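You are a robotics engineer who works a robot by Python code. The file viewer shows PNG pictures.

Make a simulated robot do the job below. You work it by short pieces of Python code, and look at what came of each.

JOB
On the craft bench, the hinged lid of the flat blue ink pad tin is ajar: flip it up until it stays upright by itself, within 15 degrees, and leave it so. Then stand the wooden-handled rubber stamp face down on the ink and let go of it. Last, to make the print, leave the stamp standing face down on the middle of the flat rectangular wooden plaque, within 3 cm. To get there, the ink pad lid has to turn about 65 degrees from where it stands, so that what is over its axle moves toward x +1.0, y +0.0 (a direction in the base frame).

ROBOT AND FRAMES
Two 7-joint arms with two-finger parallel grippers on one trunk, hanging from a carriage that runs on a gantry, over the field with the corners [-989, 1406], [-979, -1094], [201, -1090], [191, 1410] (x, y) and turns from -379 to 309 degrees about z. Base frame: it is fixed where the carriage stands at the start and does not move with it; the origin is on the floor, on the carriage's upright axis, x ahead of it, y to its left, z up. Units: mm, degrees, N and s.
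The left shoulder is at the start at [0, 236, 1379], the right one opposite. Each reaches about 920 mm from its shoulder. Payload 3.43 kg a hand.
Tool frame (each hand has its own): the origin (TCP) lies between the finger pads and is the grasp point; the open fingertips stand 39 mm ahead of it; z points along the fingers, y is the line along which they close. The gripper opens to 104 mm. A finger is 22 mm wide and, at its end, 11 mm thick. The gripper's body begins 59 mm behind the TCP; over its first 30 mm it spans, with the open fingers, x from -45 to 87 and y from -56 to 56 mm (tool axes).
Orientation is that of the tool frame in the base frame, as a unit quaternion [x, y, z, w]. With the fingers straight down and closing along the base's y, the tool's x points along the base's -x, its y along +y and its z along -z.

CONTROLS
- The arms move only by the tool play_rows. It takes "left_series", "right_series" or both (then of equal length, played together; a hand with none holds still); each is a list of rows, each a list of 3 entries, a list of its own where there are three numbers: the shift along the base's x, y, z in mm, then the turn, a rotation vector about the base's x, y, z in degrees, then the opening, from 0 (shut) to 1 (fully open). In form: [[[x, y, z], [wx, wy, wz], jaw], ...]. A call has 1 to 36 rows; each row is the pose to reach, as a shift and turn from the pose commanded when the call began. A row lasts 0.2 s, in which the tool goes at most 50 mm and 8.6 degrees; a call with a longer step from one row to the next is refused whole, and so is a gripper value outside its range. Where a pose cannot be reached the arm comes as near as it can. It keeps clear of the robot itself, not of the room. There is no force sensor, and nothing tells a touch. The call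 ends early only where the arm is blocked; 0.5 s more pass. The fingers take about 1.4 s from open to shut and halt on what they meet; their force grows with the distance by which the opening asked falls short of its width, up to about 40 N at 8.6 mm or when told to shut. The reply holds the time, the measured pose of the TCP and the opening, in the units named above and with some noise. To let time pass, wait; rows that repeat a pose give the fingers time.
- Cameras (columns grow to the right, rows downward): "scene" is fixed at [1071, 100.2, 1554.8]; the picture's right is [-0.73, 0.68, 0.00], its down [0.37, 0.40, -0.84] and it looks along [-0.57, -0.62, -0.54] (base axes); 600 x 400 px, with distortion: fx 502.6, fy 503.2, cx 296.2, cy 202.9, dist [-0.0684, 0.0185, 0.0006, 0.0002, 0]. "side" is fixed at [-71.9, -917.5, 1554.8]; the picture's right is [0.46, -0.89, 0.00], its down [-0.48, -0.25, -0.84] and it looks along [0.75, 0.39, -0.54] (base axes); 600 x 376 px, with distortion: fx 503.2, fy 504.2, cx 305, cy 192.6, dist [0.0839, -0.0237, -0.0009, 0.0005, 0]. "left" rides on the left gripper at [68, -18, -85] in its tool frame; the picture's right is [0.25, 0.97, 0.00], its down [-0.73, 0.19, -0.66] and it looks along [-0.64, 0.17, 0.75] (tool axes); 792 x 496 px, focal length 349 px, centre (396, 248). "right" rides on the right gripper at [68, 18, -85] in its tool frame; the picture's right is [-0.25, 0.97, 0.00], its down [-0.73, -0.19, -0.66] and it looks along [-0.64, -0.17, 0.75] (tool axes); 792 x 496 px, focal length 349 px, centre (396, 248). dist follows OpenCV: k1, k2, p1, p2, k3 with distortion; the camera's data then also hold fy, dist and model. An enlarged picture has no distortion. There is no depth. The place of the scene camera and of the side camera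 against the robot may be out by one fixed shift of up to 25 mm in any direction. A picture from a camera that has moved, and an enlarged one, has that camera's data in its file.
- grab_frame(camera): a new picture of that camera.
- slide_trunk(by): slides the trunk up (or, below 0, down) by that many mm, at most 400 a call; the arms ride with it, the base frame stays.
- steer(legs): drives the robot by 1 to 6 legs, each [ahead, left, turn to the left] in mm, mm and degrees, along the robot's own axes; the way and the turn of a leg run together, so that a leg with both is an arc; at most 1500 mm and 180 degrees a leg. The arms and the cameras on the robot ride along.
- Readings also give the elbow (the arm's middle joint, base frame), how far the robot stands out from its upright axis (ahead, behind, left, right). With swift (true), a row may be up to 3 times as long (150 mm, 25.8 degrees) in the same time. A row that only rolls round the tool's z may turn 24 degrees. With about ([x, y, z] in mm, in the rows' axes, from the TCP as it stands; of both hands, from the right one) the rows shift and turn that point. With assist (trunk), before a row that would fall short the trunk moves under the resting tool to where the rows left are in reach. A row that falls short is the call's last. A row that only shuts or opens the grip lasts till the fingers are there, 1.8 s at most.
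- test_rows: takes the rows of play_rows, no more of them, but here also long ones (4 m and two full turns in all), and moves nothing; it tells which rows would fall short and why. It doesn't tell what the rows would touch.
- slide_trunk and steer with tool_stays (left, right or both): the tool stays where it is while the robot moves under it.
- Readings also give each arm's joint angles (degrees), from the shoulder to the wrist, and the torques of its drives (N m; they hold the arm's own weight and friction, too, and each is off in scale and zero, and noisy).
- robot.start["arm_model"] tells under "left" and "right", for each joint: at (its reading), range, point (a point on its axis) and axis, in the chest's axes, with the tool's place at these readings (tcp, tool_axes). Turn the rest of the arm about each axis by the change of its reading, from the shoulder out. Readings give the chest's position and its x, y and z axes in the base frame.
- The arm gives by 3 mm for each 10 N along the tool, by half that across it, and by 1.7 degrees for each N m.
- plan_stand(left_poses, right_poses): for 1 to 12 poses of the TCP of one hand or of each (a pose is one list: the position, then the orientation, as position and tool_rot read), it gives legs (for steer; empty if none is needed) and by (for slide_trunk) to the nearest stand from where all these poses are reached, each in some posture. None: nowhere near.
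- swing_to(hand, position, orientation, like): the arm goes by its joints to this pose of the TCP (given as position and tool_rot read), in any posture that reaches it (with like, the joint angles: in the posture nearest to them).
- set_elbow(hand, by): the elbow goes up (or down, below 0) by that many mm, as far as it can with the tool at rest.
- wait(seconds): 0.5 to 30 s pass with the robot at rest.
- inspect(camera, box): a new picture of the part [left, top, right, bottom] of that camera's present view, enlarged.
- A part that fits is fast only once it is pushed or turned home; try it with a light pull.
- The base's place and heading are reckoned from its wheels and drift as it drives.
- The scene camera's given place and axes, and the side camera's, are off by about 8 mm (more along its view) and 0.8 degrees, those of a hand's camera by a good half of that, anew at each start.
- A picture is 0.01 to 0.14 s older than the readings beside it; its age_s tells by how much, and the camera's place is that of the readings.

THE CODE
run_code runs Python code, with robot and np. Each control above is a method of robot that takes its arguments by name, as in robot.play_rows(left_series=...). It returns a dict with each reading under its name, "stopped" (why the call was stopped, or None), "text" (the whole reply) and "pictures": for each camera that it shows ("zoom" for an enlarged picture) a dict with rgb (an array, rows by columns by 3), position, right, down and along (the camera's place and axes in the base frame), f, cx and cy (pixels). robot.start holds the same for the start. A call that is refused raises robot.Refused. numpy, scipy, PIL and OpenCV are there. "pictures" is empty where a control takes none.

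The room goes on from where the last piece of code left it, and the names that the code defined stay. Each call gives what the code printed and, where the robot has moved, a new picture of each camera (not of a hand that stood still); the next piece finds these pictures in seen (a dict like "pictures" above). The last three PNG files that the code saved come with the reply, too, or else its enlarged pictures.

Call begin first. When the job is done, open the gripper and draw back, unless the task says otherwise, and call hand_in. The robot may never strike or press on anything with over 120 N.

Request:
begin()

```text
The code runs in /workdir/runs/start0.
time_s: 0.0
left_position: [545.1, -67.1, 1123.5]
left_tool_rot: [0.0, 1.0, 0.0, 0.0]
left_gripper_width: 104.2
left_joint angles: [-29.1, 55.6, -11.7, 73.7, 107.6, 162.0, 136.6]
left_joint torques: [0.25, 20.69, 13.99, 4.49, 0.13, 0.21, -0.02]
left_elbow: [237.9, 105.4, 1197.8]
right_position: [404.3, -463.3, 1000.1]
right_tool_rot: [0.0, 1.0, 0.0, 0.001]
right_gripper_width: 104.0
right_joint angles: [29.4, 2.8, 20.8, 92.1, 113.5, 155.6, 84.0]
right_joint torques: [1.04, 14.6, 14.28, 11.76, -0.11, -0.03, 0.09]
right_elbow: [94.1, -288.8, 1083.1]
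trunk travel left (down, up): [-553.0, 87.0]
robot x, y, heading: [4.5, -1.1, 0.1]
stands out: [608.0, 99.0, 332.0, 529.0]
chest position: [-0.4, -0.1, 1379.9]
chest axes: [[1.0, 0.0, 0.0], [0.0, 1.0, 0.0], [0.0, 0.0, 1.0]]
at 0 s; pictures: scene, right, left, side
```

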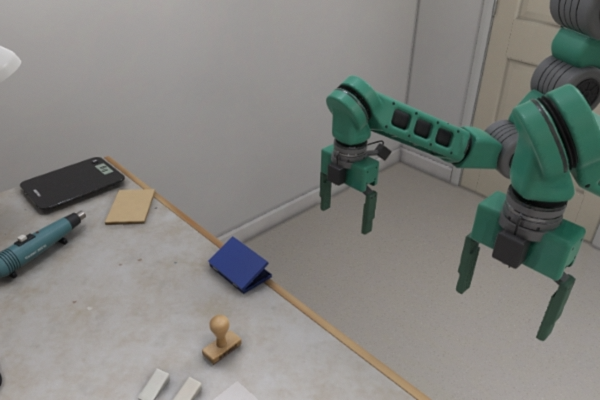

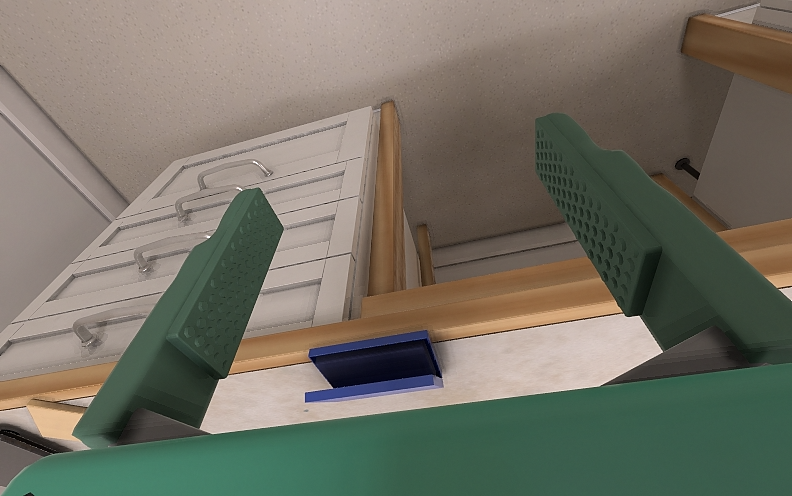

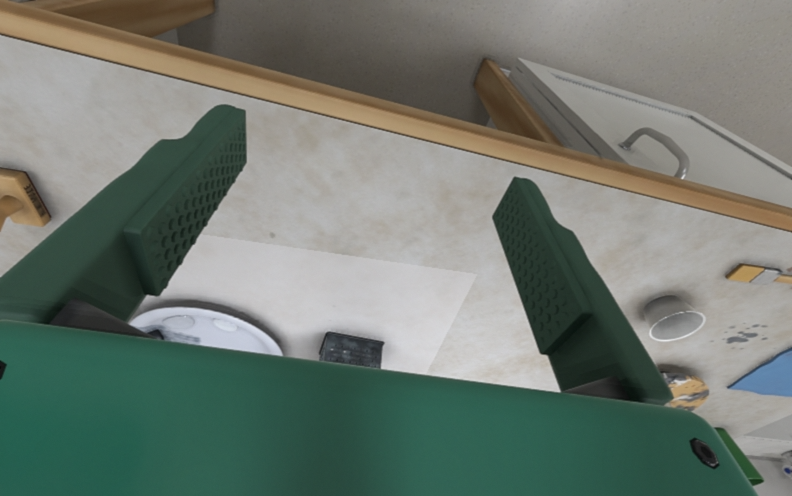

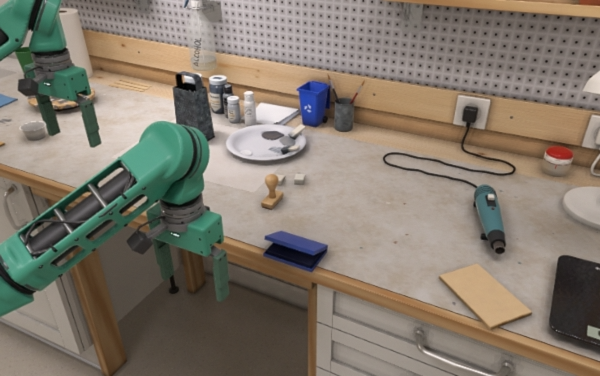

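```python
import numpy as np, json
from PIL import Image
print(robot.start.keys())
print(json.dumps(robot.start['arm_model']))
for k,p in robot.start['pictures'].items():
    print(k,{a:b for a,b in p.items() if a!='rgb'})
z1=robot.inspect(camera='scene',box=[180,215,300,295])
z2=robot.inspect(camera='side',box=[240,215,350,285])
z3=robot.inspect(camera='right',box=[280,310,470,430])
for z in (z1,z2,z3):
    print({a:b for a,b in z['pictures']['zoom'].items() if a!='rgb'}, z['pictures']['zoom']['rgb'].shape)
```

```text
dict_keys(['stopped', 'text', 'time_s', 'left_position', 'left_tool_rot', 'left_gripper_width', 'left_joint angles', 'left_joint torques', 'left_elbow', 'right_position', 'right_tool_rot', 'right_gripper_width', 'right_joint angles', 'right_joint torques', 'right_elbow', 'trunk travel left (down, up)', 'robot x, y, heading', 'stands out', 'chest position', 'chest axes', 'pictures', 'arm_model'])
{"left": {"at": [-29.06, 55.63, -11.73, 73.68, 107.58, 161.99, 136.64], "range": [[-107.0, 107.0], [-66.0, 124.0], [-26.0, 95.0], [2.0, 147.0], [-164.0, 164.0], [-164.0, 164.0], [-172.0, 172.0]], "point": [[0.0, 235.9, 102.8], [0.0, 235.9, 0.0], [116.7, 171.1, -91.3], [238.3, 103.5, -181.7], [346.9, 43.1, -159.2], [545.3, -67.1, -40.6], [545.3, -67.1, -110.6]], "axis": [[0.0, 0.0, 1.0], [-0.4858, -0.8741, 0.0], [-0.4858, -0.8741, 0.0], [-0.4858, -0.8741, 0.0], [-0.7747, 0.4306, -0.463], [-0.5945, 0.6297, 0.5001], [-0.0001, 0.0001, 1.0]], "slides": [false, false, false, false, false, false, false], "tcp": [545.3, -67.1, -255.1], "tool_axes": [[-1.0, 0.0001, -0.0001], [0.0001, 1.0, -0.0001], [0.0001, -0.0001, -1.0]]}, "right": {"at": [29.43, 2.84, 20.82, 92.05, 113.48, 155.56, 84.05], "range": [[-107.0, 107.0], [-66.0, 124.0], [-26.0, 95.0], [2.0, 147.0], [-164.0,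 164.0], [-164.0, 164.0], [-172.0, 172.0]], "point": [[0.0, -235.9, 102.8], [0.0, -235.9, 0.0], [7.0, -239.8, -161.5], [93.4, -288.6, -294.5], [202.2, -350.0, -276.0], [403.1, -463.4, -164.9], [403.3, -463.3, -234.9]], "axis": [[0.0, 0.0, -1.0], [-0.4914, -0.8709, 0.0], [-0.4914, -0.8709, 0.0], [-0.4914, -0.8709, 0.0], [0.7847, -0.4427, 0.4339], [0.8622, -0.0903, -0.4985], [0.0019, 0.0001, -1.0]], "slides": [false, false, false, false, false, false, false], "tcp": [403.5, -463.3, -379.4], "tool_axes": [[-1.0, 0.0007, -0.0019], [0.0007, 1.0, 0.0001], [0.0019, 0.0001, -1.0]]}}
scene {'position': array([1071. ,  100.2, 1554.8]), 'right': array([-0.7339,  0.6793,  0.    ]), 'down': array([ 0.3684,  0.398 , -0.8402]), 'along': array([-0.5707, -0.6166, -0.5423]), 'f': 502.6, 'cx': 296.2, 'cy': 202.9, 'fy': 503.2, 'dist': array([-0.0684,  0.0185,  0.0006,  0.0002,  0.    ]), 'model': 'radial', 'age_s': 0.092}
right {'position': array([ 335.2, -445.5, 1084.9]), 'right': array([ 2.525e-01,  9.676e-01, -1.000e-04]), 'down': array([ 0.7277, -0.1898,  0.6591]), 'along': array([ 0.6377, -0.1666, -0.7521]), 'f': 349.1, 'cx': 396.0, 'cy': 248.0, 'age_s': 0.016}
left {'position': array([ 478.4,  -84.6, 1210.3]), 'right': array([-2.531e-01,  9.674e-01,  1.000e-04]), 'down': array([0.7301, 0.191 , 0.6561]), 'along': array([ 0.6346,  0.1661, -0.7547]), 'f': 349.1, 'cx': 396.0, 'cy': 248.0, 'age_s': 0.042}
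side {'position': array([ -71.9, -917.5, 1554.8]), 'right': array([ 0.4603, -0.8877,  0.    ]), 'down': array([-0.4811, -0.2495, -0.8404]), 'along': array([ 0.7461,  0.3869, -0.5419]), 'f': 503.2, 'cx': 305.0, 'cy': 192.6, 'fy': 504.2, 'dist': array([ 0.0839, -0.0237, -0.0009,  0.0005,  0.    ]), 'model': 'radial', 'age_s': 0.048}
{'position': array([1071. ,  100.2, 1554.8]), 'right': array([-0.7339,  0.6793,  0.    ]), 'down': array([ 0.3684,  0.398 , -0.8402]), 'along': array([-0.5707, -0.6166, -0.5423]), 'f': 2473.4, 'cx': 578.1, 'cy': -59.4, 'age_s': 0.092} (396, 600, 3)
{'position': array([ -71.9, -917.5, 1554.8]), 'right': array([ 0.4603, -0.8877,  0.    ]), 'down': array([-0.4811, -0.2495, -0.8404]), 'along': array([ 0.7461,  0.3869, -0.5419]), 'f': 2720.7, 'cx': 353.8, 'cy': -121.0, 'age_s': 0.048} (377, 600, 3)
{'position': array([ 335.2, -445.5, 1084.9]), 'right': array([ 2.525e-01,  9.676e-01, -1.000e-04]), 'down': array([ 0.7277, -0.1898,  0.6591]), 'along': array([ 0.6377, -0.1666, -0.7521]), 'f': 1443.1, 'cx': 482.8, 'cy': -256.3, 'age_s': 0.016} (496, 792, 3)
at 0 s; pictures: 002_zoom.png, 003_zoom.png, 004_zoom.png
```

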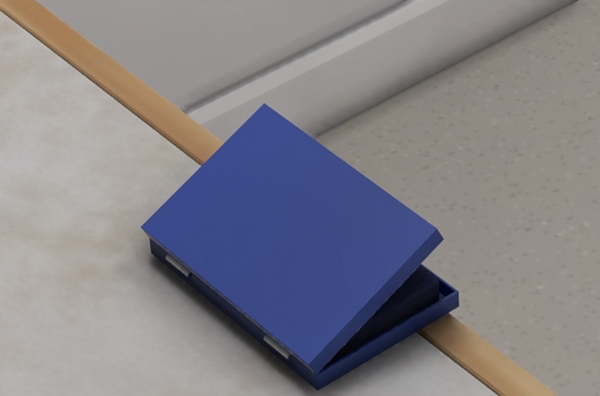

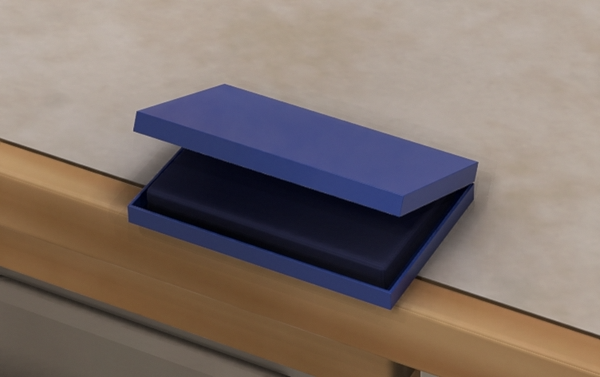

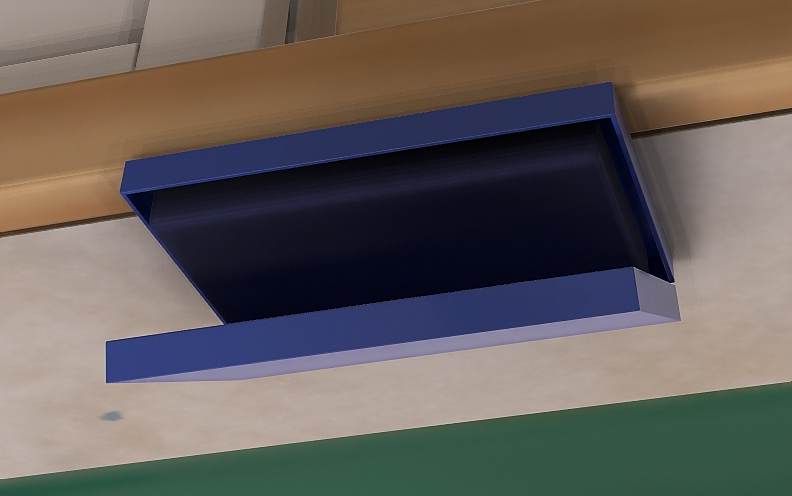

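```python
import cv2
from scipy.spatial.transform import Rotation as R
def ray(p,uv):
    u,v=uv
    if 'dist' in p and p.get('dist') is not None:
        K=np.array([[p['f'],0,p['cx']],[0,p.get('fy',p['f']),p['cy']],[0,0,1]])
        x,y=cv2.undistortPoints(np.array([[[u,v]]],float),K,np.array(p['dist'],float))[0,0]
    else:
        x=(u-p['cx'])/p['f'];y=(v-p['cy'])/p['f']
    d=np.array(p['along'])+x*np.array(p['right'])+y*np.array(p['down'])
    return np.array(p['position'],float),d/np.linalg.norm(d)
def tri(*obs):
    A=np.zeros((3,3));b=np.zeros(3);rs=[]
    for p,uv in obs:
        o,d=ray(p,uv);M=np.eye(3)-np.outer(d,d);A+=M;b+=M@o;rs.append((o,M))
    X=np.linalg.solve(A,b)
    return X.round(1),[round(float(np.linalg.norm(M@(X-o))),1) for o,M in rs]
def onz(p,uv,z):
    o,d=ray(p,uv);return (o+d*(z-o[2])/d[2]).round(1)
def proj(p,X):
    v=np.array(X,float)-p['position'];z=v@p['along'];x=v@p['right']/z;y=v@p['down']/z
    if 'dist' in p:
        k1,k2,p1,p2,k3=p['dist'];r2=x*x+y*y;s=1+k1*r2+k2*r2*r2
        x,y=x*s+2*p1*x*y+p2*(r2+2*x*x),y*s+p1*(r2+2*y*y)+2*p2*x*y
    return np.array([p['cx']+p['f']*x,p['cy']+p.get('fy',p['f'])*y])
A,B,C=[z['pictures']['zoom'] for z in (z1,z2,z3)]
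print('lid top -x-y',tri((A,(265,103)),(B,(405,196)),(C,(107,382))),tri((A,(265,103)),(B,(405,196))))
print('lid top -x+y',tri((A,(435,228)),(B,(137,111)),(C,(640,311))),tri((A,(435,228)),(B,(137,111))))
print('lid top +x+y',tri((A,(311,364)),(B,(225,84)),(C,(681,320))))
print('lid top +x-y',tri((A,(141,226)),(B,(478,162))))
print('lid low -x+y',tri((A,(443,239)),(B,(134,131)),(C,(633,267))))
print('lid low -x-y',tri((B,(401,216)),(C,(107,342))))
print('base top -x+y',tri((A,(458,291)),(B,(129,205)),(C,(613,116))))
print('base bot -x+y',tri((A,(458,306)),(B,(129,222)),(C,(611,83))))
print('base top -x-y',tri((B,(391,291)),(C,(120,192))))
print('base bot -x-y',tri((B,(391,309)),(C,(126,161))))
z4=robot.inspect(camera='scene',box=[180,300,280,380])
z5=robot.inspect(camera='side',box=[235,160,325,220])
z6=robot.inspect(camera='side',box=[420,245,560,340])
```

```text
lid top -x-y (array([ 602.3, -593.4,  943.1]), [3.6, 5.4, 4.7]) (array([ 602.9, -591.8,  940.2]), [3.7, 3.7])
lid top -x+y (array([ 602.9, -482.6,  942. ]), [3.3, 5.8, 3.9]) (array([ 602.1, -482.3,  939.4]), [4.1, 4.1])
lid top +x+y (array([ 666.8, -482. ,  911.9]), [2.7, 5.7, 4.4])
lid top +x-y (array([ 667.3, -591.5,  910.1]), [4.5, 4.5])
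lid low -x+y (array([ 599.6, -482.7,  934.7]), [2.9, 5.5, 3.8])
lid low -x-y (array([ 590.7, -592.6,  942. ]), [2.7, 2.7])
base top -x+y (array([ 593., -483.,  904.]), [2.7, 5.4, 3.7])
base bot -x+y (array([ 592.9, -483. ,  895.9]), [2.9, 5.6, 3.6])
base top -x-y (array([ 583.9, -592.5,  912.1]), [2.3, 2.3])
base bot -x-y (array([ 583.8, -592.7,  904.2]), [2.5, 2.5])
at 0 s; pictures: 005_zoom.png, 006_zoom.png, 007_zoom.png
```

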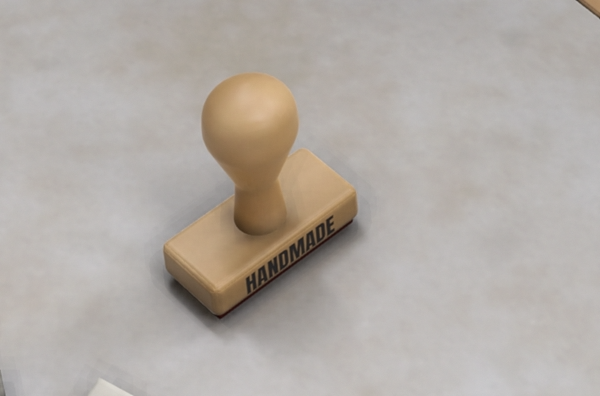

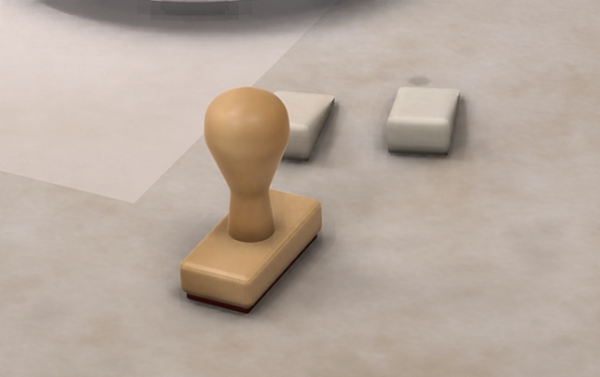

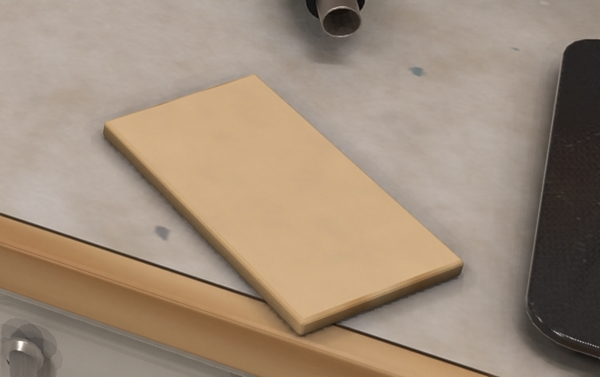

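```python
D,E,F=[z['pictures']['zoom'] for z in (z4,z5,z6)]
print('knob',tri((D,(250,118)),(E,(247,127))))
print('neck base',tri((D,(261,216)),(E,(251,229))))
for n,uv in dict(a=(164,245),b=(217,291),c=(357,190),d=(303,148)).items(): print('stamp top',n,onz(D,uv,916))
for n,uv in dict(a=(182,266),b=(247,282),c=(321,200)).items(): print('stamp top',n,onz(E,uv,916))
z7=robot.inspect(camera='scene',box=[85,170,185,240]);G=z7['pictures']['zoom']
for uv in [(104,123),(254,74),(463,262),(302,325)]: print(onz(F,uv,905))
print(robot.start['text'])
```

```text
knob (array([ 771.3, -398.8,  953.9]), [4.7, 4.7])
neck base (array([ 772.3, -397.9,  908.4]), [4.5, 4.5])
stamp top a [ 809.  -407.9  916. ]
stamp top b [ 807.  -380.2  916. ]
stamp top c [ 747.4 -383.2  916. ]
stamp top d [ 749.6 -411.   916. ]
stamp top a [ 725.4 -392.1  916. ]
stamp top b [ 727.4 -418.2  916. ]
stamp top c [ 787. -415.  916.]
[ 683.  -810.5  905. ]
[ 751.9 -866.5  905. ]
[ 666.7 -973.8  905. ]
[ 597. -918.  905.]
time_s: 0.0
left_position: [545.1, -67.1, 1123.5]
left_tool_rot: [0.0, 1.0, 0.0, 0.0]
left_gripper_width: 104.2
left_joint angles: [-29.1, 55.6, -11.7, 73.7, 107.6, 162.0, 136.6]
left_joint torques: [0.25, 20.69, 13.99, 4.49, 0.13, 0.21, -0.02]
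left_elbow: [237.9, 105.4, 1197.8]
right_position: [404.3, -463.3, 1000.1]
right_tool_rot: [0.0, 1.0, 0.0, 0.001]
right_gripper_width: 104.0
right_joint angles: [29.4, 2.8, 20.8, 92.1, 113.5, 155.6, 84.0]
right_joint torques: [1.04, 14.6, 14.28, 11.76, -0.11, -0.03, 0.09]
right_elbow: [94.1, -288.8, 1083.1]
trunk travel left (down, up): [-553.0, 87.0]
robot x, y, heading: [4.5, -1.1, 0.1]
stands out: [608.0, 99.0, 332.0, 529.0]
chest position: [-0.4, -0.1, 1379.9]
chest axes: [[1.0, 0.0, 0.0], [0.0, 1.0, 0.0], [0.0, 0.0, 1.0]]
at 0 s; pictures: 008_zoom.png
```

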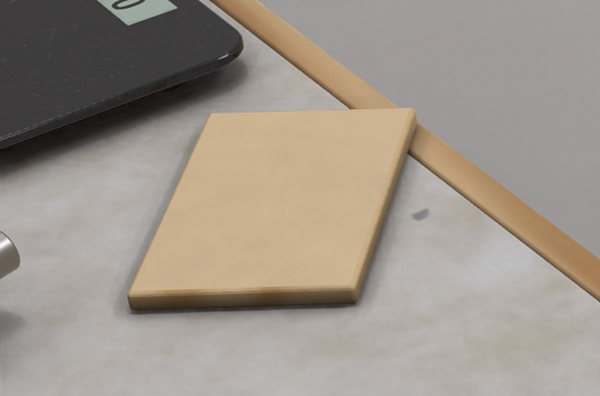

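```python
for uv in [(128,293),(210,113),(416,108),(356,291)]: print(onz(G,uv,905))
print(tri((F,(104,123)),(G,(356,291))),tri((F,(254,74)),(G,(128,293))),tri((F,(463,262)),(G,(210,113))),tri((F,(302,325)),(G,(416,108))))
def quat(x,z):
    x=np.array(x,float);z=np.array(z,float);z/=np.linalg.norm(z);x-=z*(x@z);x/=np.linalg.norm(x)
    return R.from_matrix(np.array([x,np.cross(z,x),z]).T).as_quat()
def lidq(th,s=-1):
    t=np.radians(th);return quat([0,s,0],[np.cos(t),0,-np.sin(t)])
H=np.array([668,-537,904.])
def lidp(th,r):
    t=np.radians(th);return H+r*np.array([-np.cos(t),0,np.sin(t)])
poses=[list(lidp(th,r))+list(lidq(th)) for th,r in [(25,160),(25,100),(55,100),(90,100)]]
poses+=[[772,-398,980,0,1,0,0],[630,-537,1000]+list(lidq(90)),[680,-890,990]+list(lidq(90))]
poses=[[float(v) for v in p] for p in poses]
try:
    r=robot.plan_stand(right_poses=poses);print(r['text'])
except Exception as e:
    print(e)
    r=robot.plan_stand(right_poses=[[p[:3],p[3:]] for p in poses]);print(r['text'])
```

```text
[ 760.8 -876.2  905. ]
[ 672.4 -984.3  905. ]
[ 603.  -925.9  905. ]
[ 692.7 -815.1  905. ]
(array([ 690.4, -812.3,  902.9]), [4.1, 4.1]) (array([ 759.3, -869.2,  904.5]), [5.2, 5.2]) (array([ 672. , -976.6,  905.2]), [4.5, 4.5]) (array([ 602.1, -920.5,  904.6]), [4.1, 4.1])
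legs: [[194.8, -300.7, 0.0], [0.0, 0.0, 15.0]]
by: 0.0
at 0 s; pictures: scene, side
```

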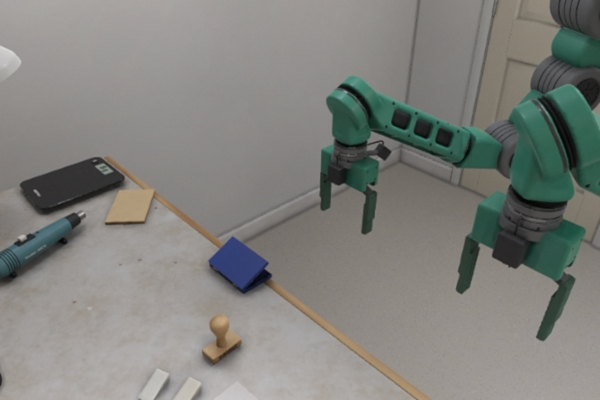

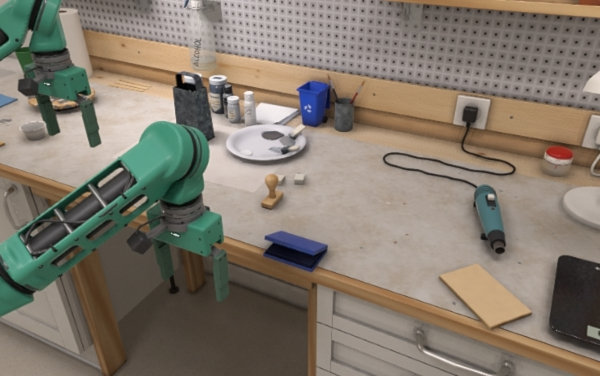

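```python
from scipy.optimize import least_squares
AM=robot.start['arm_model']
def fk(hand,q,full=False):
    m=AM[hand];Rm=np.eye(3);t=np.zeros(3);pts=[]
    for i in range(7):
        a=np.array(m['axis'][i]);a=a/np.linalg.norm(a);p=np.array(m['point'][i])
        pts.append(Rm@p+t)
        Ri=R.from_rotvec(a*np.radians(q[i]-m['at'][i])).as_matrix()
        t=t+Rm@(p-Ri@p);Rm=Rm@Ri
    P=Rm@np.array(m['tcp'])+t;O=Rm@np.array(m['tool_axes']).T
    return (P,O,pts) if full else (P,O)
def ik(hand,P,Q,chest,q0,yaw=0):
    Rc=R.from_euler('z',yaw,degrees=True).as_matrix()
    Pl=Rc.T@(np.array(P)-chest);Ol=Rc.T@R.from_quat(Q).as_matrix()
    rg=np.array(AM[hand]['range'])
    def f(q):
        p,o=fk(hand,q);return np.r_[p-Pl,300*R.from_matrix(o@Ol.T).as_rotvec(),0.01*(q-q0)]
    s=least_squares(f,np.clip(q0,rg[:,0]+3,rg[:,1]-3),bounds=(rg[:,0]+2,rg[:,1]-2))
    return s.x,np.linalg.norm(s.fun[:6])
q0=np.array(AM['right']['at'])
for chest in [(0,-350,1380),(100,-350,1380),(150,-350,1380),(100,-350,1300),(100,-450,1300)]:
    print(chest)
    q=q0.copy()
    for p in poses[::-1]:
        q,e=ik('right',p[:3],p[3:],np.array(chest),q);print('  ',np.round(p[:3]),q.round(),round(e,1))
```

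```text
(0, -350, 1380)
   [ 680. -890.  990.] [ 24.  76. -13.  19. 153.  92.  39.] 48.8
   [ 630. -537. 1000.] [ -4.  92. -24.   4. 153.  90.  68.] 33.3
   [ 772. -398.  980.] [-14.  76. -13.  19. 155.  86. 169.] 91.0
   [ 668. -537. 1004.] [ -4.  93. -24.   4. 155.  87.  69.] 3.9
   [ 611. -537.  986.] [ -6.  86. -24.   4. 160.  52.  87.] 143.4
   [ 577. -537.  946.] [ -9.  73. -24.   4.  97.  14. 170.] 197.7
   [ 523. -537.  972.] [-18.  72. -24.   4.  88.  39. 170.] 250.9
(100, -350, 1380)
   [ 680. -890.  990.] [ 28.  51.   2.  43. 141. 117.  23.] 0.0
   [ 630. -537. 1000.] [ -5.  17.  17.  78. 122. 145.  37.] 0.0
   [ 772. -398.  980.] [-16.  75. -13.  19. 151.  95. 167.] 13.2
   [ 668. -537. 1004.] [ -5.  91. -24.   4. 151.  96.  66.] 82.9
   [ 611. -537.  986.] [ -8.  84. -24.   4. 154.  61.  89.] 224.2
   [ 577. -537.  946.] [-25.  68. -24.   4.  83.  53. 170.] 271.3
   [ 523. -537.  972.] [-35.  65. -24.   4.  73.  78. 170.] 312.0
(150, -350, 1380)
   [ 680. -890.  990.] [ 30.  35.  10.  57. 134. 128.  14.] 0.0
   [ 630. -537. 1000.] [ -6.   5.  23.  86. 117. 152.  32.] 0.0
   [ 772. -398.  980.] [-17.  50.  -1.  45. 141. 117. 158.] 0.0
   [ 668. -537. 1004.] [ -5.   3.  43.  63. 126. 139.  42.] 0.0
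   [ 611. -537.  986.] [ -8. -29.  33. 104. 149.  87.  73.] 0.0
   [ 577. -537.  946.] [-12. -41.  17. 111. 146.  29. 112.] 0.0
   [ 523. -537.  972.] [-15. -51.  15. 122. 139.  30. 119.] 0.0
(100, -350, 1300)
   [ 680. -890.  990.] [ 28.  50.   8.  47. 131. 133.  14.] 0.0
   [ 630. -537. 1000.] [ -5.  10.  42.  65. 108. 162.  23.] 0.0
   [ 772. -398.  980.] [-16.  78. -10.  21. 146. 108. 161.] 0.1
   [ 668. -537. 1004.] [ -5.  98. -24.   4. 145. 108.  60.] 96.0
   [ 611. -537.  986.] [ -8.  94. -24.   4. 151.  77.  80.] 244.0
   [ 577. -537.  946.] [-28.  72. -24.   4.  78.  65. 170.] 303.9
   [ 523. -537.  972.] [-36.  69. -24.   4.  69.  85. 170.] 345.3
(100, -450, 1300)
   [ 680. -890.  990.] [ 19.  36.  18.  56. 123. 144.  14.] 0.0
   [ 630. -537. 1000.] [-16.  18.  33.  67. 108. 162.  33.] 0.0
   [ 772. -398.  980.] [-23.  80. -13.  22. 148. 104. 170.] 27.0
   [ 668. -537. 1004.] [-15.  99. -24.   4. 146. 106.  71.] 82.2
   [ 611. -537.  986.] [-23.  94. -24.   4. 139.  78. 101.] 221.9
   [ 577. -537.  946.] [-40.  74. -24.   4.  77.  75. 170.] 262.9
   [ 523. -537.  972.] [-48.  72. -24.   4.  71.  90. 170.] 299.0
at 0 s; pictures: none, as the robot has not moved
```

```python
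ST={}
def upd(r):
    global ST
    ST={k:v for k,v in r.items() if k not in('pictures','text')}
    if r.get('stopped'): print('STOPPED:',r['stopped'])
    return r
upd(robot.start)
def show(h='right'):
    print(ST['time_s'],h,ST[h+'_position'],ST[h+'_tool_rot'],'w',ST[h+'_gripper_width'],'q',ST[h+'_joint angles'],'tq',ST[h+'_joint torques'])
CMD={h:[np.array(ST[h+'_position'],float),R.from_quat(ST[h+'_tool_rot']),1.0] for h in('left','right')}
def rows_to(h,P,Q=None,jaw=None,step=35,ang=6.5,hold=0):
    p0,r0,j0=CMD[h];P=np.array(P,float);r1=r0 if Q is None else R.from_quat(Q);jaw=j0 if jaw is None else jaw
    rv=(r1*r0.inv()).as_rotvec(degrees=True);d=P-p0
    n=max(1,int(np.ceil(max(np.linalg.norm(d)/step,np.linalg.norm(rv)/ang))))
    rows=[[list(map(float,d*k/n)),list(map(float,rv*k/n)),float(jaw)] for k in range(1,n+1)]
    rows+= [rows[-1]]*hold
    return rows,[P,r1,jaw]
def go(h,P,Q=None,jaw=None,step=35,ang=6.5,hold=0,test=False):
    rows,new=rows_to(h,P,Q,jaw,step,ang,hold)
    if test:
        r=robot.test_rows(**{h+'_series':rows});print(r['text']);return r
    r=upd(robot.play_rows(**{h+'_series':rows}))
    err=np.linalg.norm(np.array(ST[h+'_position'])-new[0])
    if r.get('stopped') or err>6:
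        print('err',err,r['text'][:600])
        CMD[h]=[np.array(ST[h+'_position'],float),R.from_quat(ST[h+'_tool_rot']),new[2]]
    else: CMD[h]=new
    show(h);return r
go('left',[380,330,1150],test=True)
go('right',[404,-400,1100],test=True)
```

```text
left hand would fall short: row 9, 10, 11, 12, 13 (row 9: joint 3, 6 at its end (1 is at the shoulder); short by 12.0 mm and 0.0 degrees; the last pose is in reach with the trunk moved by 50.0 mm; with assist the robot looks for a place from which the rows are in reach)
every row is in reach
at 0 s; pictures: scene, side
```

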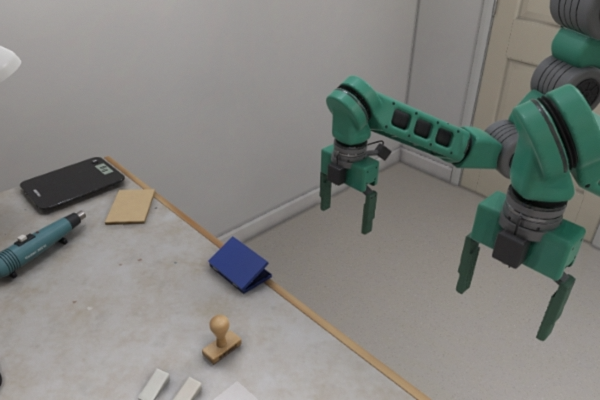

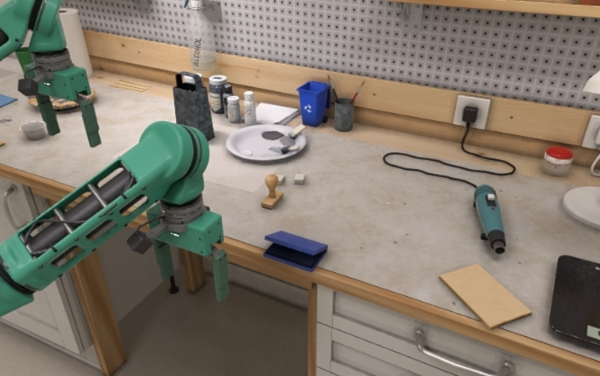

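```python
def ok(h,P,Q=None,**k):
    rows,new=rows_to(h,P,Q,**k)
    r=robot.test_rows(**{h+'_series':rows});t=r['text'];
    if 'every row is in reach' not in t: print(t);return False
    return True
for P in ([400,480,1060],[420,480,1030]):
    if ok('left',P):
        go('left',P);break
if ok('right',[404,-330,1060]): go('right',[404,-330,1060])
```

```text
4.2 left [399.5, 479.4, 1061.4] [0.0, 1.0, -0.001, 0.0] w 104.2 q [31.4, -20.2, 78.2, 51.9, 124.6, 142.1, 93.0] tq [0.0, 10.56, 14.78, 5.22, 0.23, 0.23, 0.08]
5.7 right [403.2, -330.2, 1060.8] [0.001, 1.0, -0.001, 0.001] w 104.0 q [13.2, -21.7, 57.2, 83.0, 104.7, 165.0, 91.7] tq [1.62, 10.86, 15.34, 11.47, -0.03, 0.07, 0.03]
at 6 s; pictures: scene, right, left, side
```

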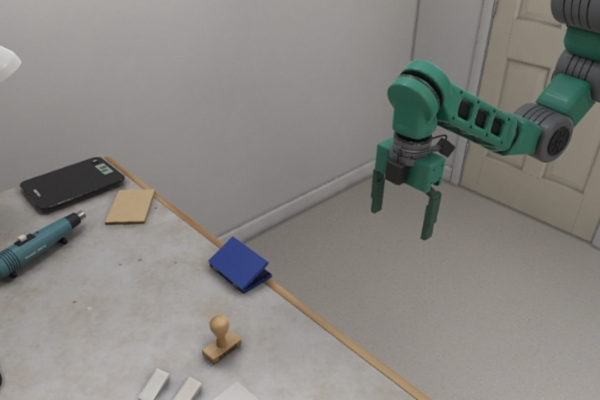

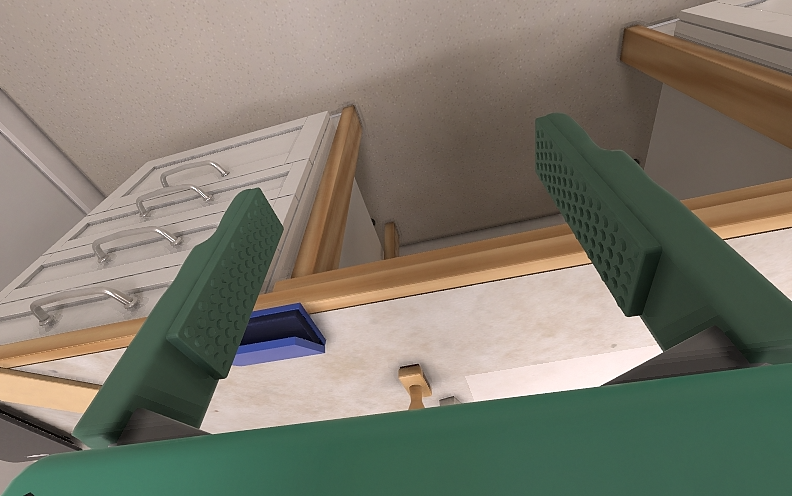

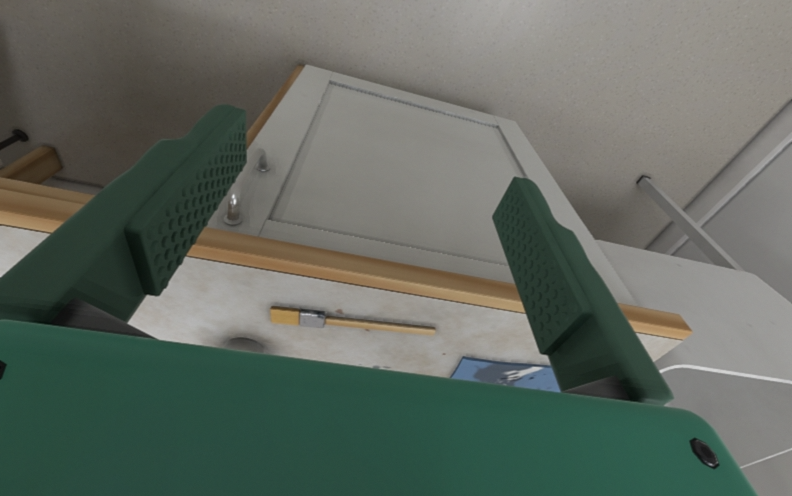

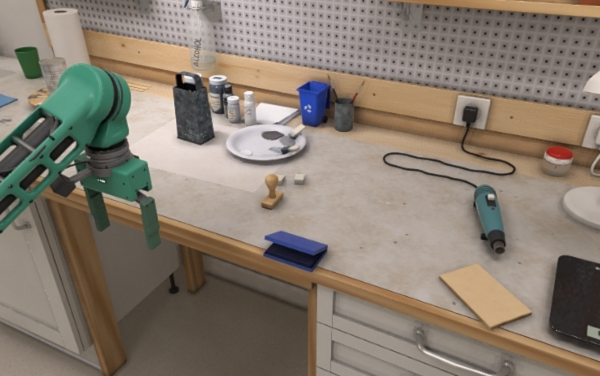

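```python
r=upd(robot.steer(legs=[[0,-350,0],[150,0,0]]));print(r['text'])
def sync(h):
    CMD[h][0]=np.array(ST[h+'_position'],float);CMD[h][1]=R.from_quat(ST[h+'_tool_rot'])
sync('left');sync('right')
```

```text
time_s: 9.1
left_position: [549.4, 132.0, 1061.3]
left_tool_rot: [-0.001, 1.0, 0.0, 0.0]
left_gripper_width: 104.2
left_joint angles: [31.3, -20.2, 78.1, 51.9, 124.5, 142.0, 93.2]
left_joint torques: [0.73, 11.36, 14.47, 5.29, 0.19, 0.19, 0.01]
left_elbow: [233.1, -56.9, 1178.7]
right_position: [554.6, -679.9, 1059.0]
right_tool_rot: [-0.001, 1.0, 0.0, 0.001]
right_gripper_width: 104.0
right_joint angles: [13.2, -21.8, 57.3, 82.9, 104.8, 165.0, 91.5]
right_joint torques: [1.29, 11.43, 14.92, 11.69, -0.06, -0.13, 0.14]
right_elbow: [214.4, -598.4, 1126.2]
trunk travel left (down, up): [-561.0, 79.0]
robot x, y, heading: [151.2, -348.0, 0.1]
stands out: [452.0, 141.0, 545.0, 397.0]
chest position: [150.3, -350.7, 1388.0]
chest axes: [[1.0, 0.0015, 0.0001], [-0.0015, 1.0, 0.0], [-0.0001, 0.0, 1.0]]
at 9 s; pictures: scene, right, left, side
```

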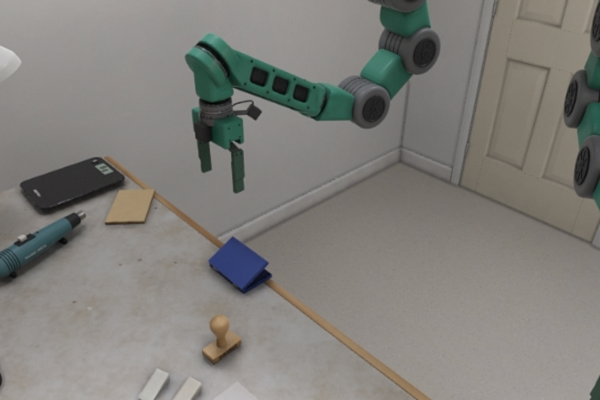

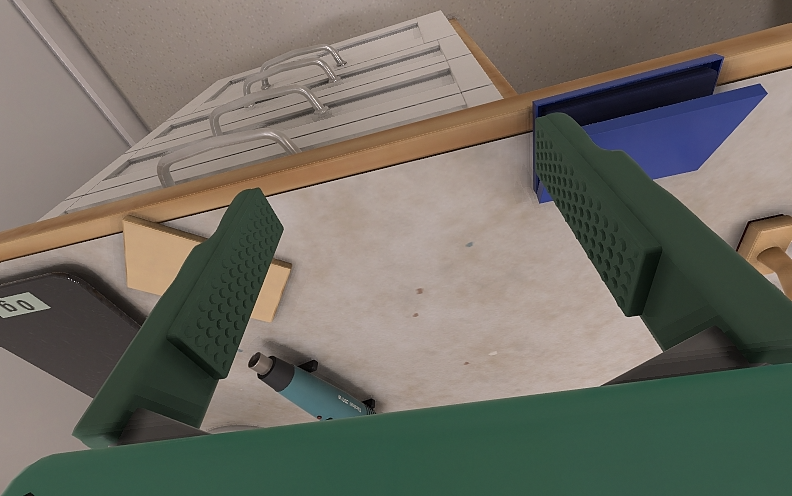

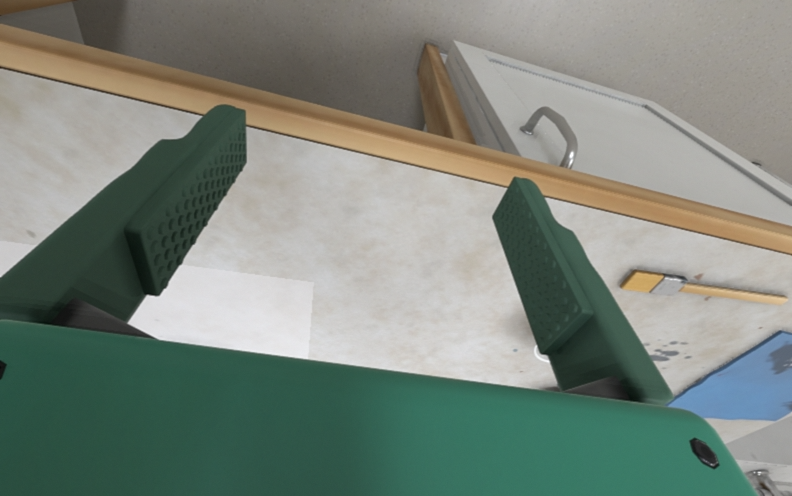

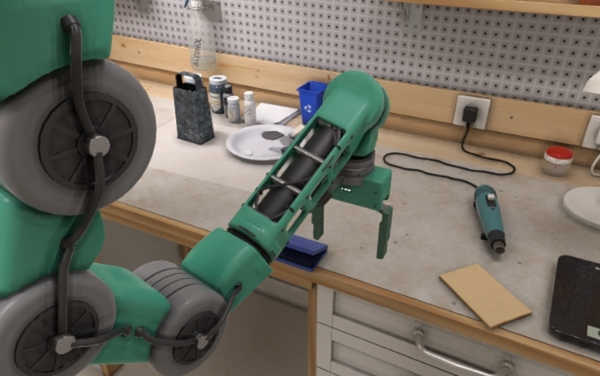

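```python
V={}
def snap(name,cam='right',box=None):
    r=robot.grab_frame(camera=cam) if box is None else robot.inspect(camera=cam,box=[int(b) for b in box])
    p=r['pictures'][cam if box is None else 'zoom'];p=dict(p)
    p['tcp']=np.array(ST['right_position']);p['q']=np.array(ST['right_tool_rot']);V[name]=p
    Image.fromarray(p['rgb']).save(name+'.png');return p
def boxfor(p,pts,m=15):
    uv=np.array([proj(p,X) for X in pts]);lo=uv.min(0)-m;hi=uv.max(0)+m
    c=(lo+hi)/2;w=max(hi[0]-lo[0],(hi[1]-lo[1])*792/496);h=w*496/792
    l=np.clip(c[0]-w/2,0,792-w);t=np.clip(c[1]-h/2,0,496-h)
    return [l,t,l+w,t+h]
TIN=[[590,-592,896],[590,-482,896],[668,-592,896],[668,-482,896],[600,-592,943],[600,-482,943]]
def yawq(a): return (R.from_euler('z',a,degrees=True)*R.from_quat([0,1,0,0])).as_quat()
def look(name,pts,m=15):
    p=robot.grab_frame(camera='right')['pictures']['right']
    return snap(name,box=boxfor(p,pts,m))
for n,P,Q in [('t1',[585,-560,1050],yawq(0)),('t2',[640,-610,1050],yawq(90)),('t3',[620,-470,1050],yawq(-60))]:
    if ok('right',P,Q):
        go('right',P,Q,hold=2);look(n,TIN)
```

```text
10.4 right [583.5, -561.0, 1051.2] [0.0, 1.0, -0.001, 0.001] w 104.0 q [-3.4, -18.2, 55.2, 78.0, 115.1, 153.5, 118.6] tq [1.6, 12.18, 15.49, 11.74, -0.01, -0.16, 0.09]
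13.7 right [640.2, -609.2, 1051.0] [-0.706, 0.708, 0.001, -0.001] w 104.0 q [2.8, -10.7, 64.5, 55.5, 125.1, 141.2, 32.5] tq [0.92, 15.05, 17.05, 12.46, -0.23, -0.06, 0.15]
right hand would fall short: row 24 (row 24: joint 6, 7 at its end (1 is at the shoulder); short by 7.0 mm and 7.0 degrees; another posture of the arm reaches the last pose; with assist the robot looks for a place from which the rows are in reach)
at 14 s; pictures: scene, right, side, t1.png, t2.png
```

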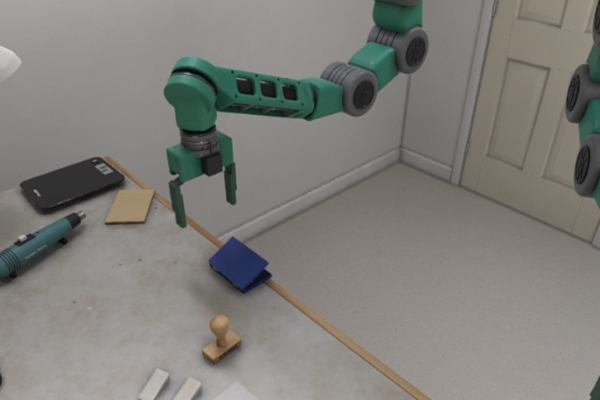

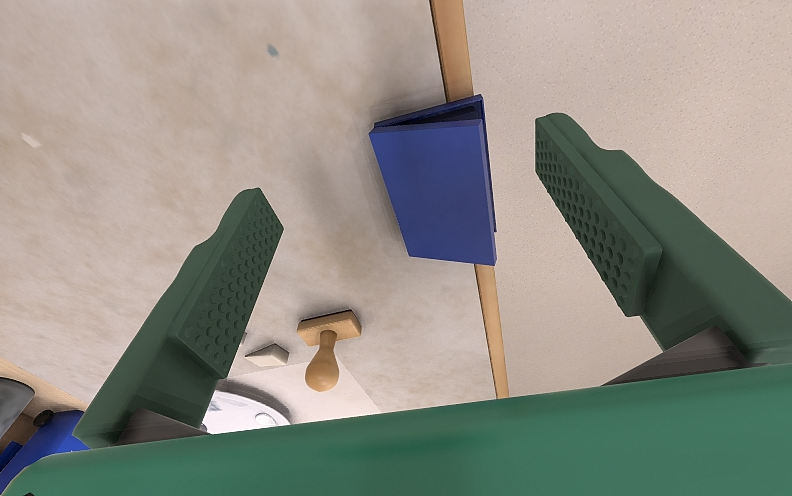

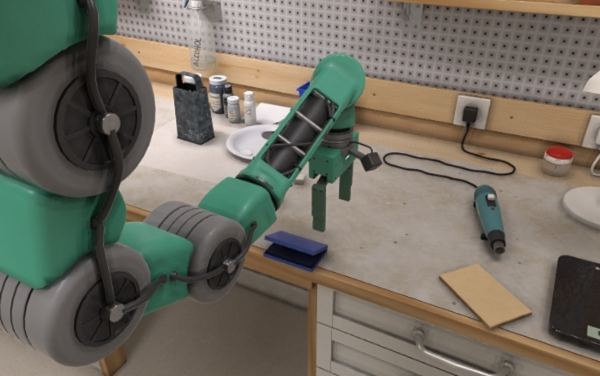

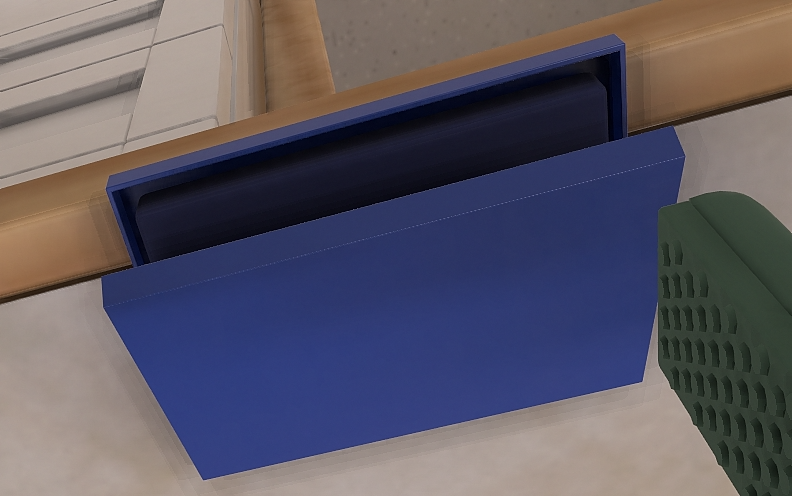

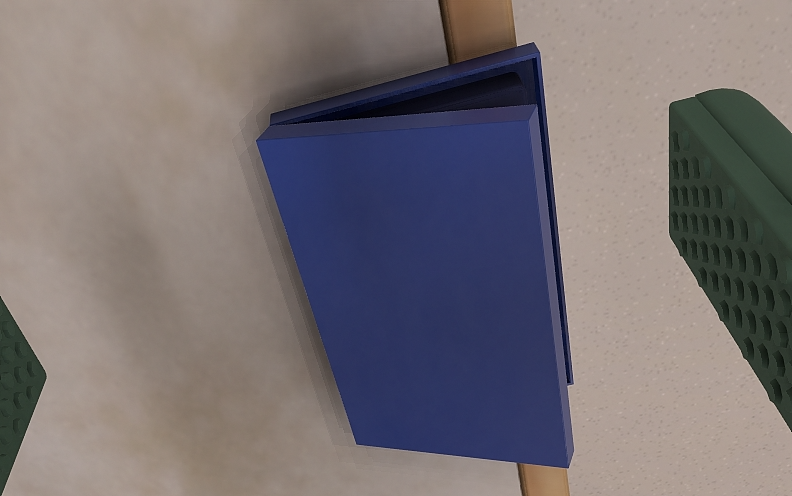

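```python
for n,P,Q in [('t3',[700,-570,1040],yawq(160)),('t4',[625,-670,1000],yawq(90)),('t5',[530,-560,1020],yawq(10))]:
    if ok('right',P,Q):
        go('right',P,Q,hold=2);look(n,TIN)
```

```text
16.4 right [698.6, -569.2, 1040.2] [0.985, -0.175, -0.003, 0.001] w 104.0 q [-1.6, 4.0, 61.5, 37.6, 132.9, 130.0, -25.2] tq [1.02, 17.57, 18.14, 12.55, -0.04, -0.17, 0.11]
19.1 right [623.3, -671.2, 1000.6] [0.707, -0.707, 0.002, 0.0] w 104.0 q [10.2, -12.2, 57.2, 59.8, 131.6, 132.1, 31.5] tq [0.83, 14.71, 16.84, 11.69, -0.21, 0.0, 0.06]
22.4 right [529.6, -560.8, 1021.3] [-0.086, 0.996, 0.001, 0.0] w 104.0 q [-3.8, -28.7, 50.8, 91.0, 119.2, 148.8, 113.2] tq [0.69, 8.61, 14.27, 11.92, -0.13, -0.11, 0.08]
at 22 s; pictures: scene, right, side, t3.png, t4.png, t5.png
```

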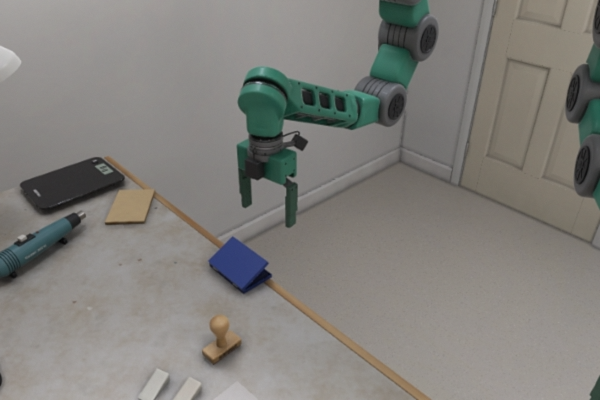

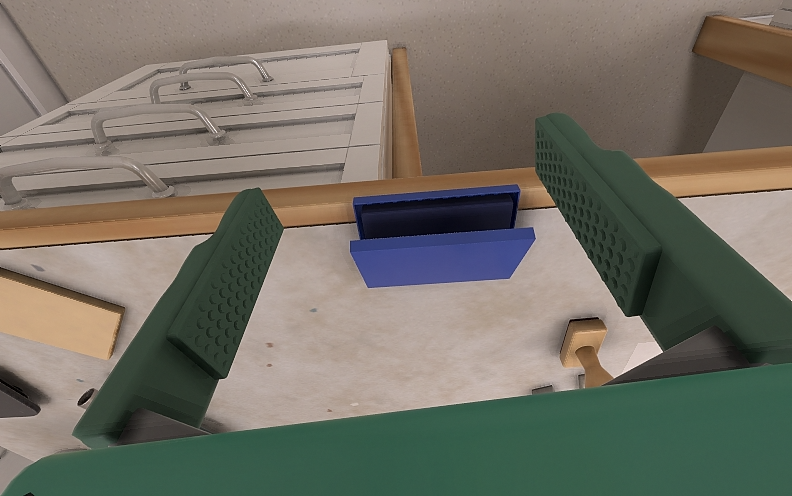

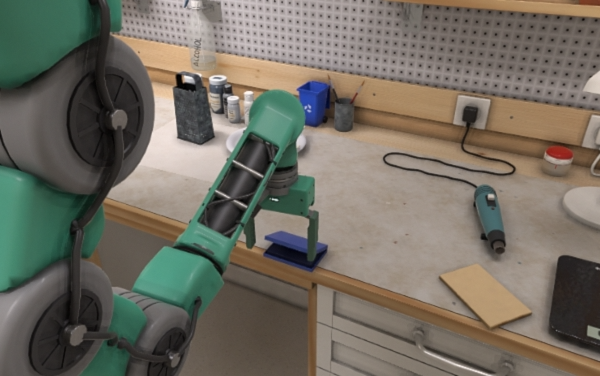

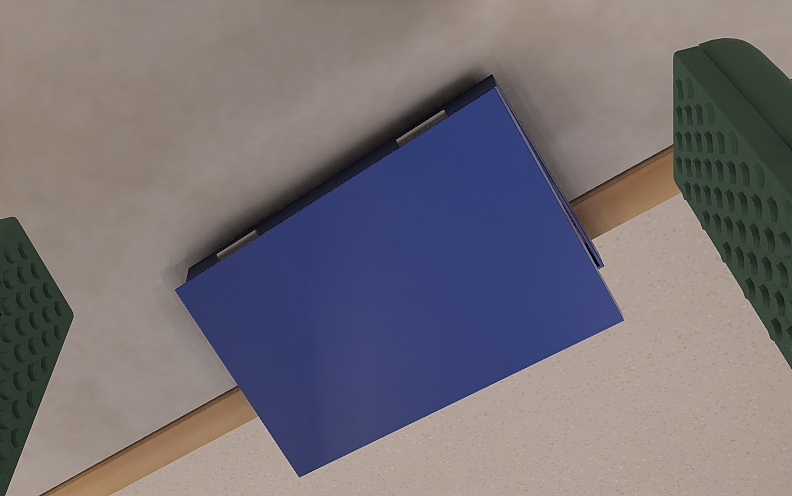

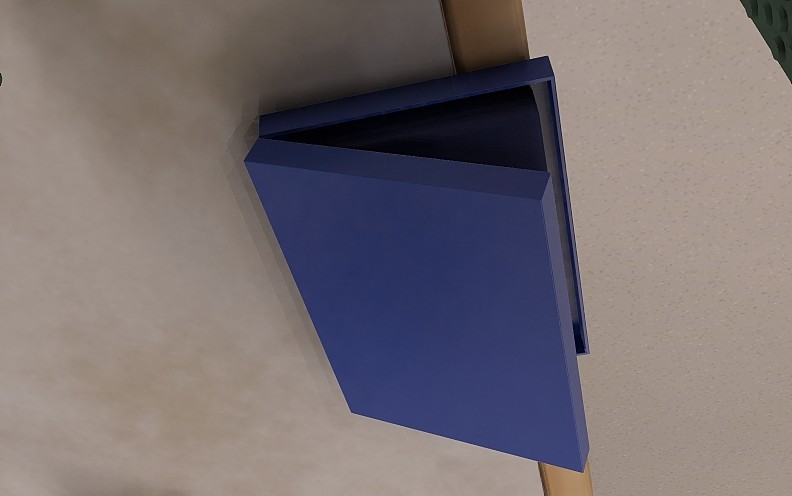

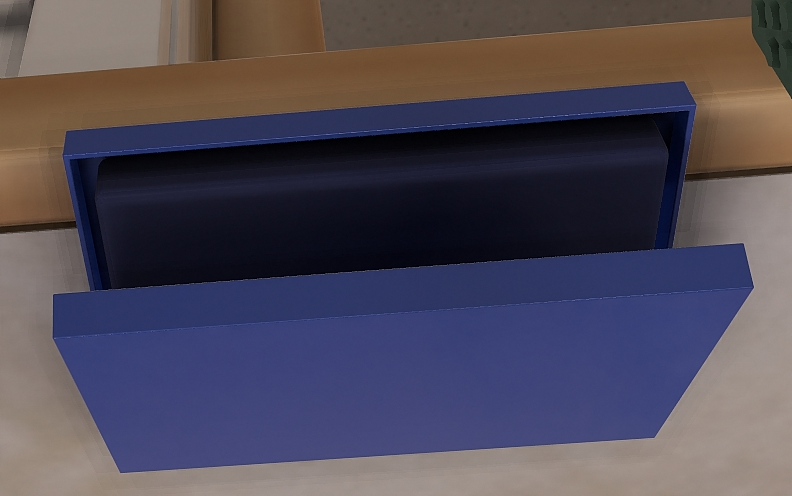

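```python
OBS={
't1':dict(LTfm=(104,307),LTfp=(685,156),LTbm=(204,480),LTbp=(642,381),LLfm=(101,278),LLfp=(673,126),BTfm=(107,187),BTfp=(625,43),BBfm=(108,176),BBfp=(614,34)),
't2':dict(LTbm=(257,141),LTfm=(529,121),LTfp=(569,468),LTbp=(357,444),LLfm=(536,104),BTfm=(540,51),BBfm=(534,42),BTbm=(270,125),BBbm=(272,114),BTfp=(574,384)),
't3':dict(LTbm=(496,86),LTbp=(175,290),LTfp=(299,477),LTfm=(623,320),BTfm=(604,266),BBbm=(493,74)),
't4':dict(LTbm=(244,160),LTfm=(541,200),LTfp=(584,472),LTbp=(352,412),LLfm=(550,173),BTfm=(554,76),BBfm=(548,56),BTbm=(259,137),BBbm=(260,116),BTfp=(590,353),LLfp=(589,451)),
't5':dict(LTfm=(53,338),LTfp=(753,287),LTbm=(121,472),LTbp=(654,437),LLfm=(53,295),LLfp=(744,243),BTfm=(63,155),BTfp=(696,105),BBfm=(66,131),BBfp=(685,81))}
CAL=np.zeros(6)
def corr(p,c=None,n=None):
    c=CAL if c is None else c
    M=np.array([p['right'],p['down'],p['along']]).T
    pos=p['position']+M@c[:3];M=M@R.from_rotvec(c[3:],degrees=True).as_matrix()
    if n is not None:
        pos=pos+n[:3];M=R.from_rotvec(n[3:],degrees=True).as_matrix()@M
    q=dict(p);q.update(position=pos,right=M[:,0],down=M[:,1],along=M[:,2]);return q
def bundle(OBS,verbose=True):
    names=sorted({k for o in OBS.values() for k in o});vs=list(OBS)
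    X0=np.array([tri(*[(V[v],OBS[v][k]) for v in vs if k in OBS[v]])[0] for k in names])
    def f(x):
        c=x[:6];N=x[6:6+6*len(vs)].reshape(-1,6);X=x[6+6*len(vs):].reshape(-1,3);res=[c/[3,3,3,.4,.4,.4],(N/[.6,.6,.6,.1,.1,.1]).ravel()]
        for i,v in enumerate(vs):
            p=corr(V[v],c,N[i])
            for k,uv in OBS[v].items(): res.append((proj(p,X[names.index(k)])-uv)/1.2)
        return np.concatenate(res)
    s=least_squares(f,np.r_[np.zeros(6+6*len(vs)),X0.ravel()])
    X=s.x[6+6*len(vs):].reshape(-1,3)
    cov=np.linalg.inv(s.jac.T@s.jac);sd=np.sqrt(np.diag(cov))
    if verbose:
        print('cal',s.x[:6].round(2),'sd',sd[:6].round(2),'rms',np.sqrt(np.mean(s.fun**2)).round(2));print(s.x[6:6+6*len(vs)].reshape(-1,6).round(2))
        for i,k in enumerate(names):print(k,X[i].round(1),X0[i],sd[6+6*len(vs)+3*i:][:3].round(1))
    return s.x[:6],dict(zip(names,X))
CAL,PT=bundle(OBS)
p=snap('full');Rt=R.from_quat(p['q']).as_matrix()
for x in(-11,11):
  for y in(-52,52):
    X=p['tcp']+Rt@[x,y,39];print(x,y,proj(p,X).round(1),proj(corr(p),X).round(1))
```

```text
cal [0.02 1.33 1.16 0.08 0.1  0.29] sd [1.01 2.22 2.42 0.16 0.24 0.26] rms 0.39
[[-0.12  0.36  0.17  0.04  0.    0.01]
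 [ 0.23 -0.1   0.13 -0.01 -0.01 -0.04]
 [-0.27 -0.12  0.28 -0.01  0.04  0.05]
 [ 0.14  0.08 -0.43 -0.02 -0.01  0.01]
 [ 0.03 -0.22 -0.15 -0.03 -0.   -0.04]]
BBbm [ 658.  -591.4  904.6] [ 658.8 -591.3  902. ] [0.5 0.6 3.6]
BBfm [ 587.5 -591.7  904.3] [ 587.1 -592.6  902.9] [0.6 0.6 3.6]
BBfp [ 587.2 -482.   904.1] [ 585.  -482.8  904.7] [0.9 0.9 3.8]
BTbm [ 658.1 -591.6  912.5] [ 658.  -593.3  913.4] [0.6 0.9 3.7]
BTfm [ 587.5 -591.5  911.7] [ 587.3 -592.1  909.6] [0.6 0.6 3.5]
BTfp [ 587.1 -482.1  911.9] [ 586.2 -482.1  910.3] [0.7 0.8 3.6]
LLfm [ 594.3 -591.7  942.3] [ 593.8 -592.5  941.2] [0.6 0.6 3.4]
LLfp [ 593.7 -482.   942.6] [ 592.6 -482.   941.8] [0.7 0.8 3.4]
LTbm [ 661.5 -591.3  919.5] [ 662.1 -591.7  917.7] [0.5 0.6 3.5]
LTbp [ 661.  -481.9  919.7] [ 661.2 -481.1  917.7] [0.7 0.8 3.5]
LTfm [ 597.3 -591.5  949.2] [ 597.2 -592.   947.5] [0.5 0.5 3.4]
LTfp [ 596.9 -482.1  949.2] [ 596.3 -481.4  947.3] [0.7 0.8 3.4]
-11 -52 [284.  225.9] [282.3 223.7]
-11 52 [524.  173.1] [523.9 168.9]
11 -52 [259.2 184.1] [257.1 181.4]
11 52 [522.8 119.6] [522.5 114.6]
at 22 s; pictures: full.png
```

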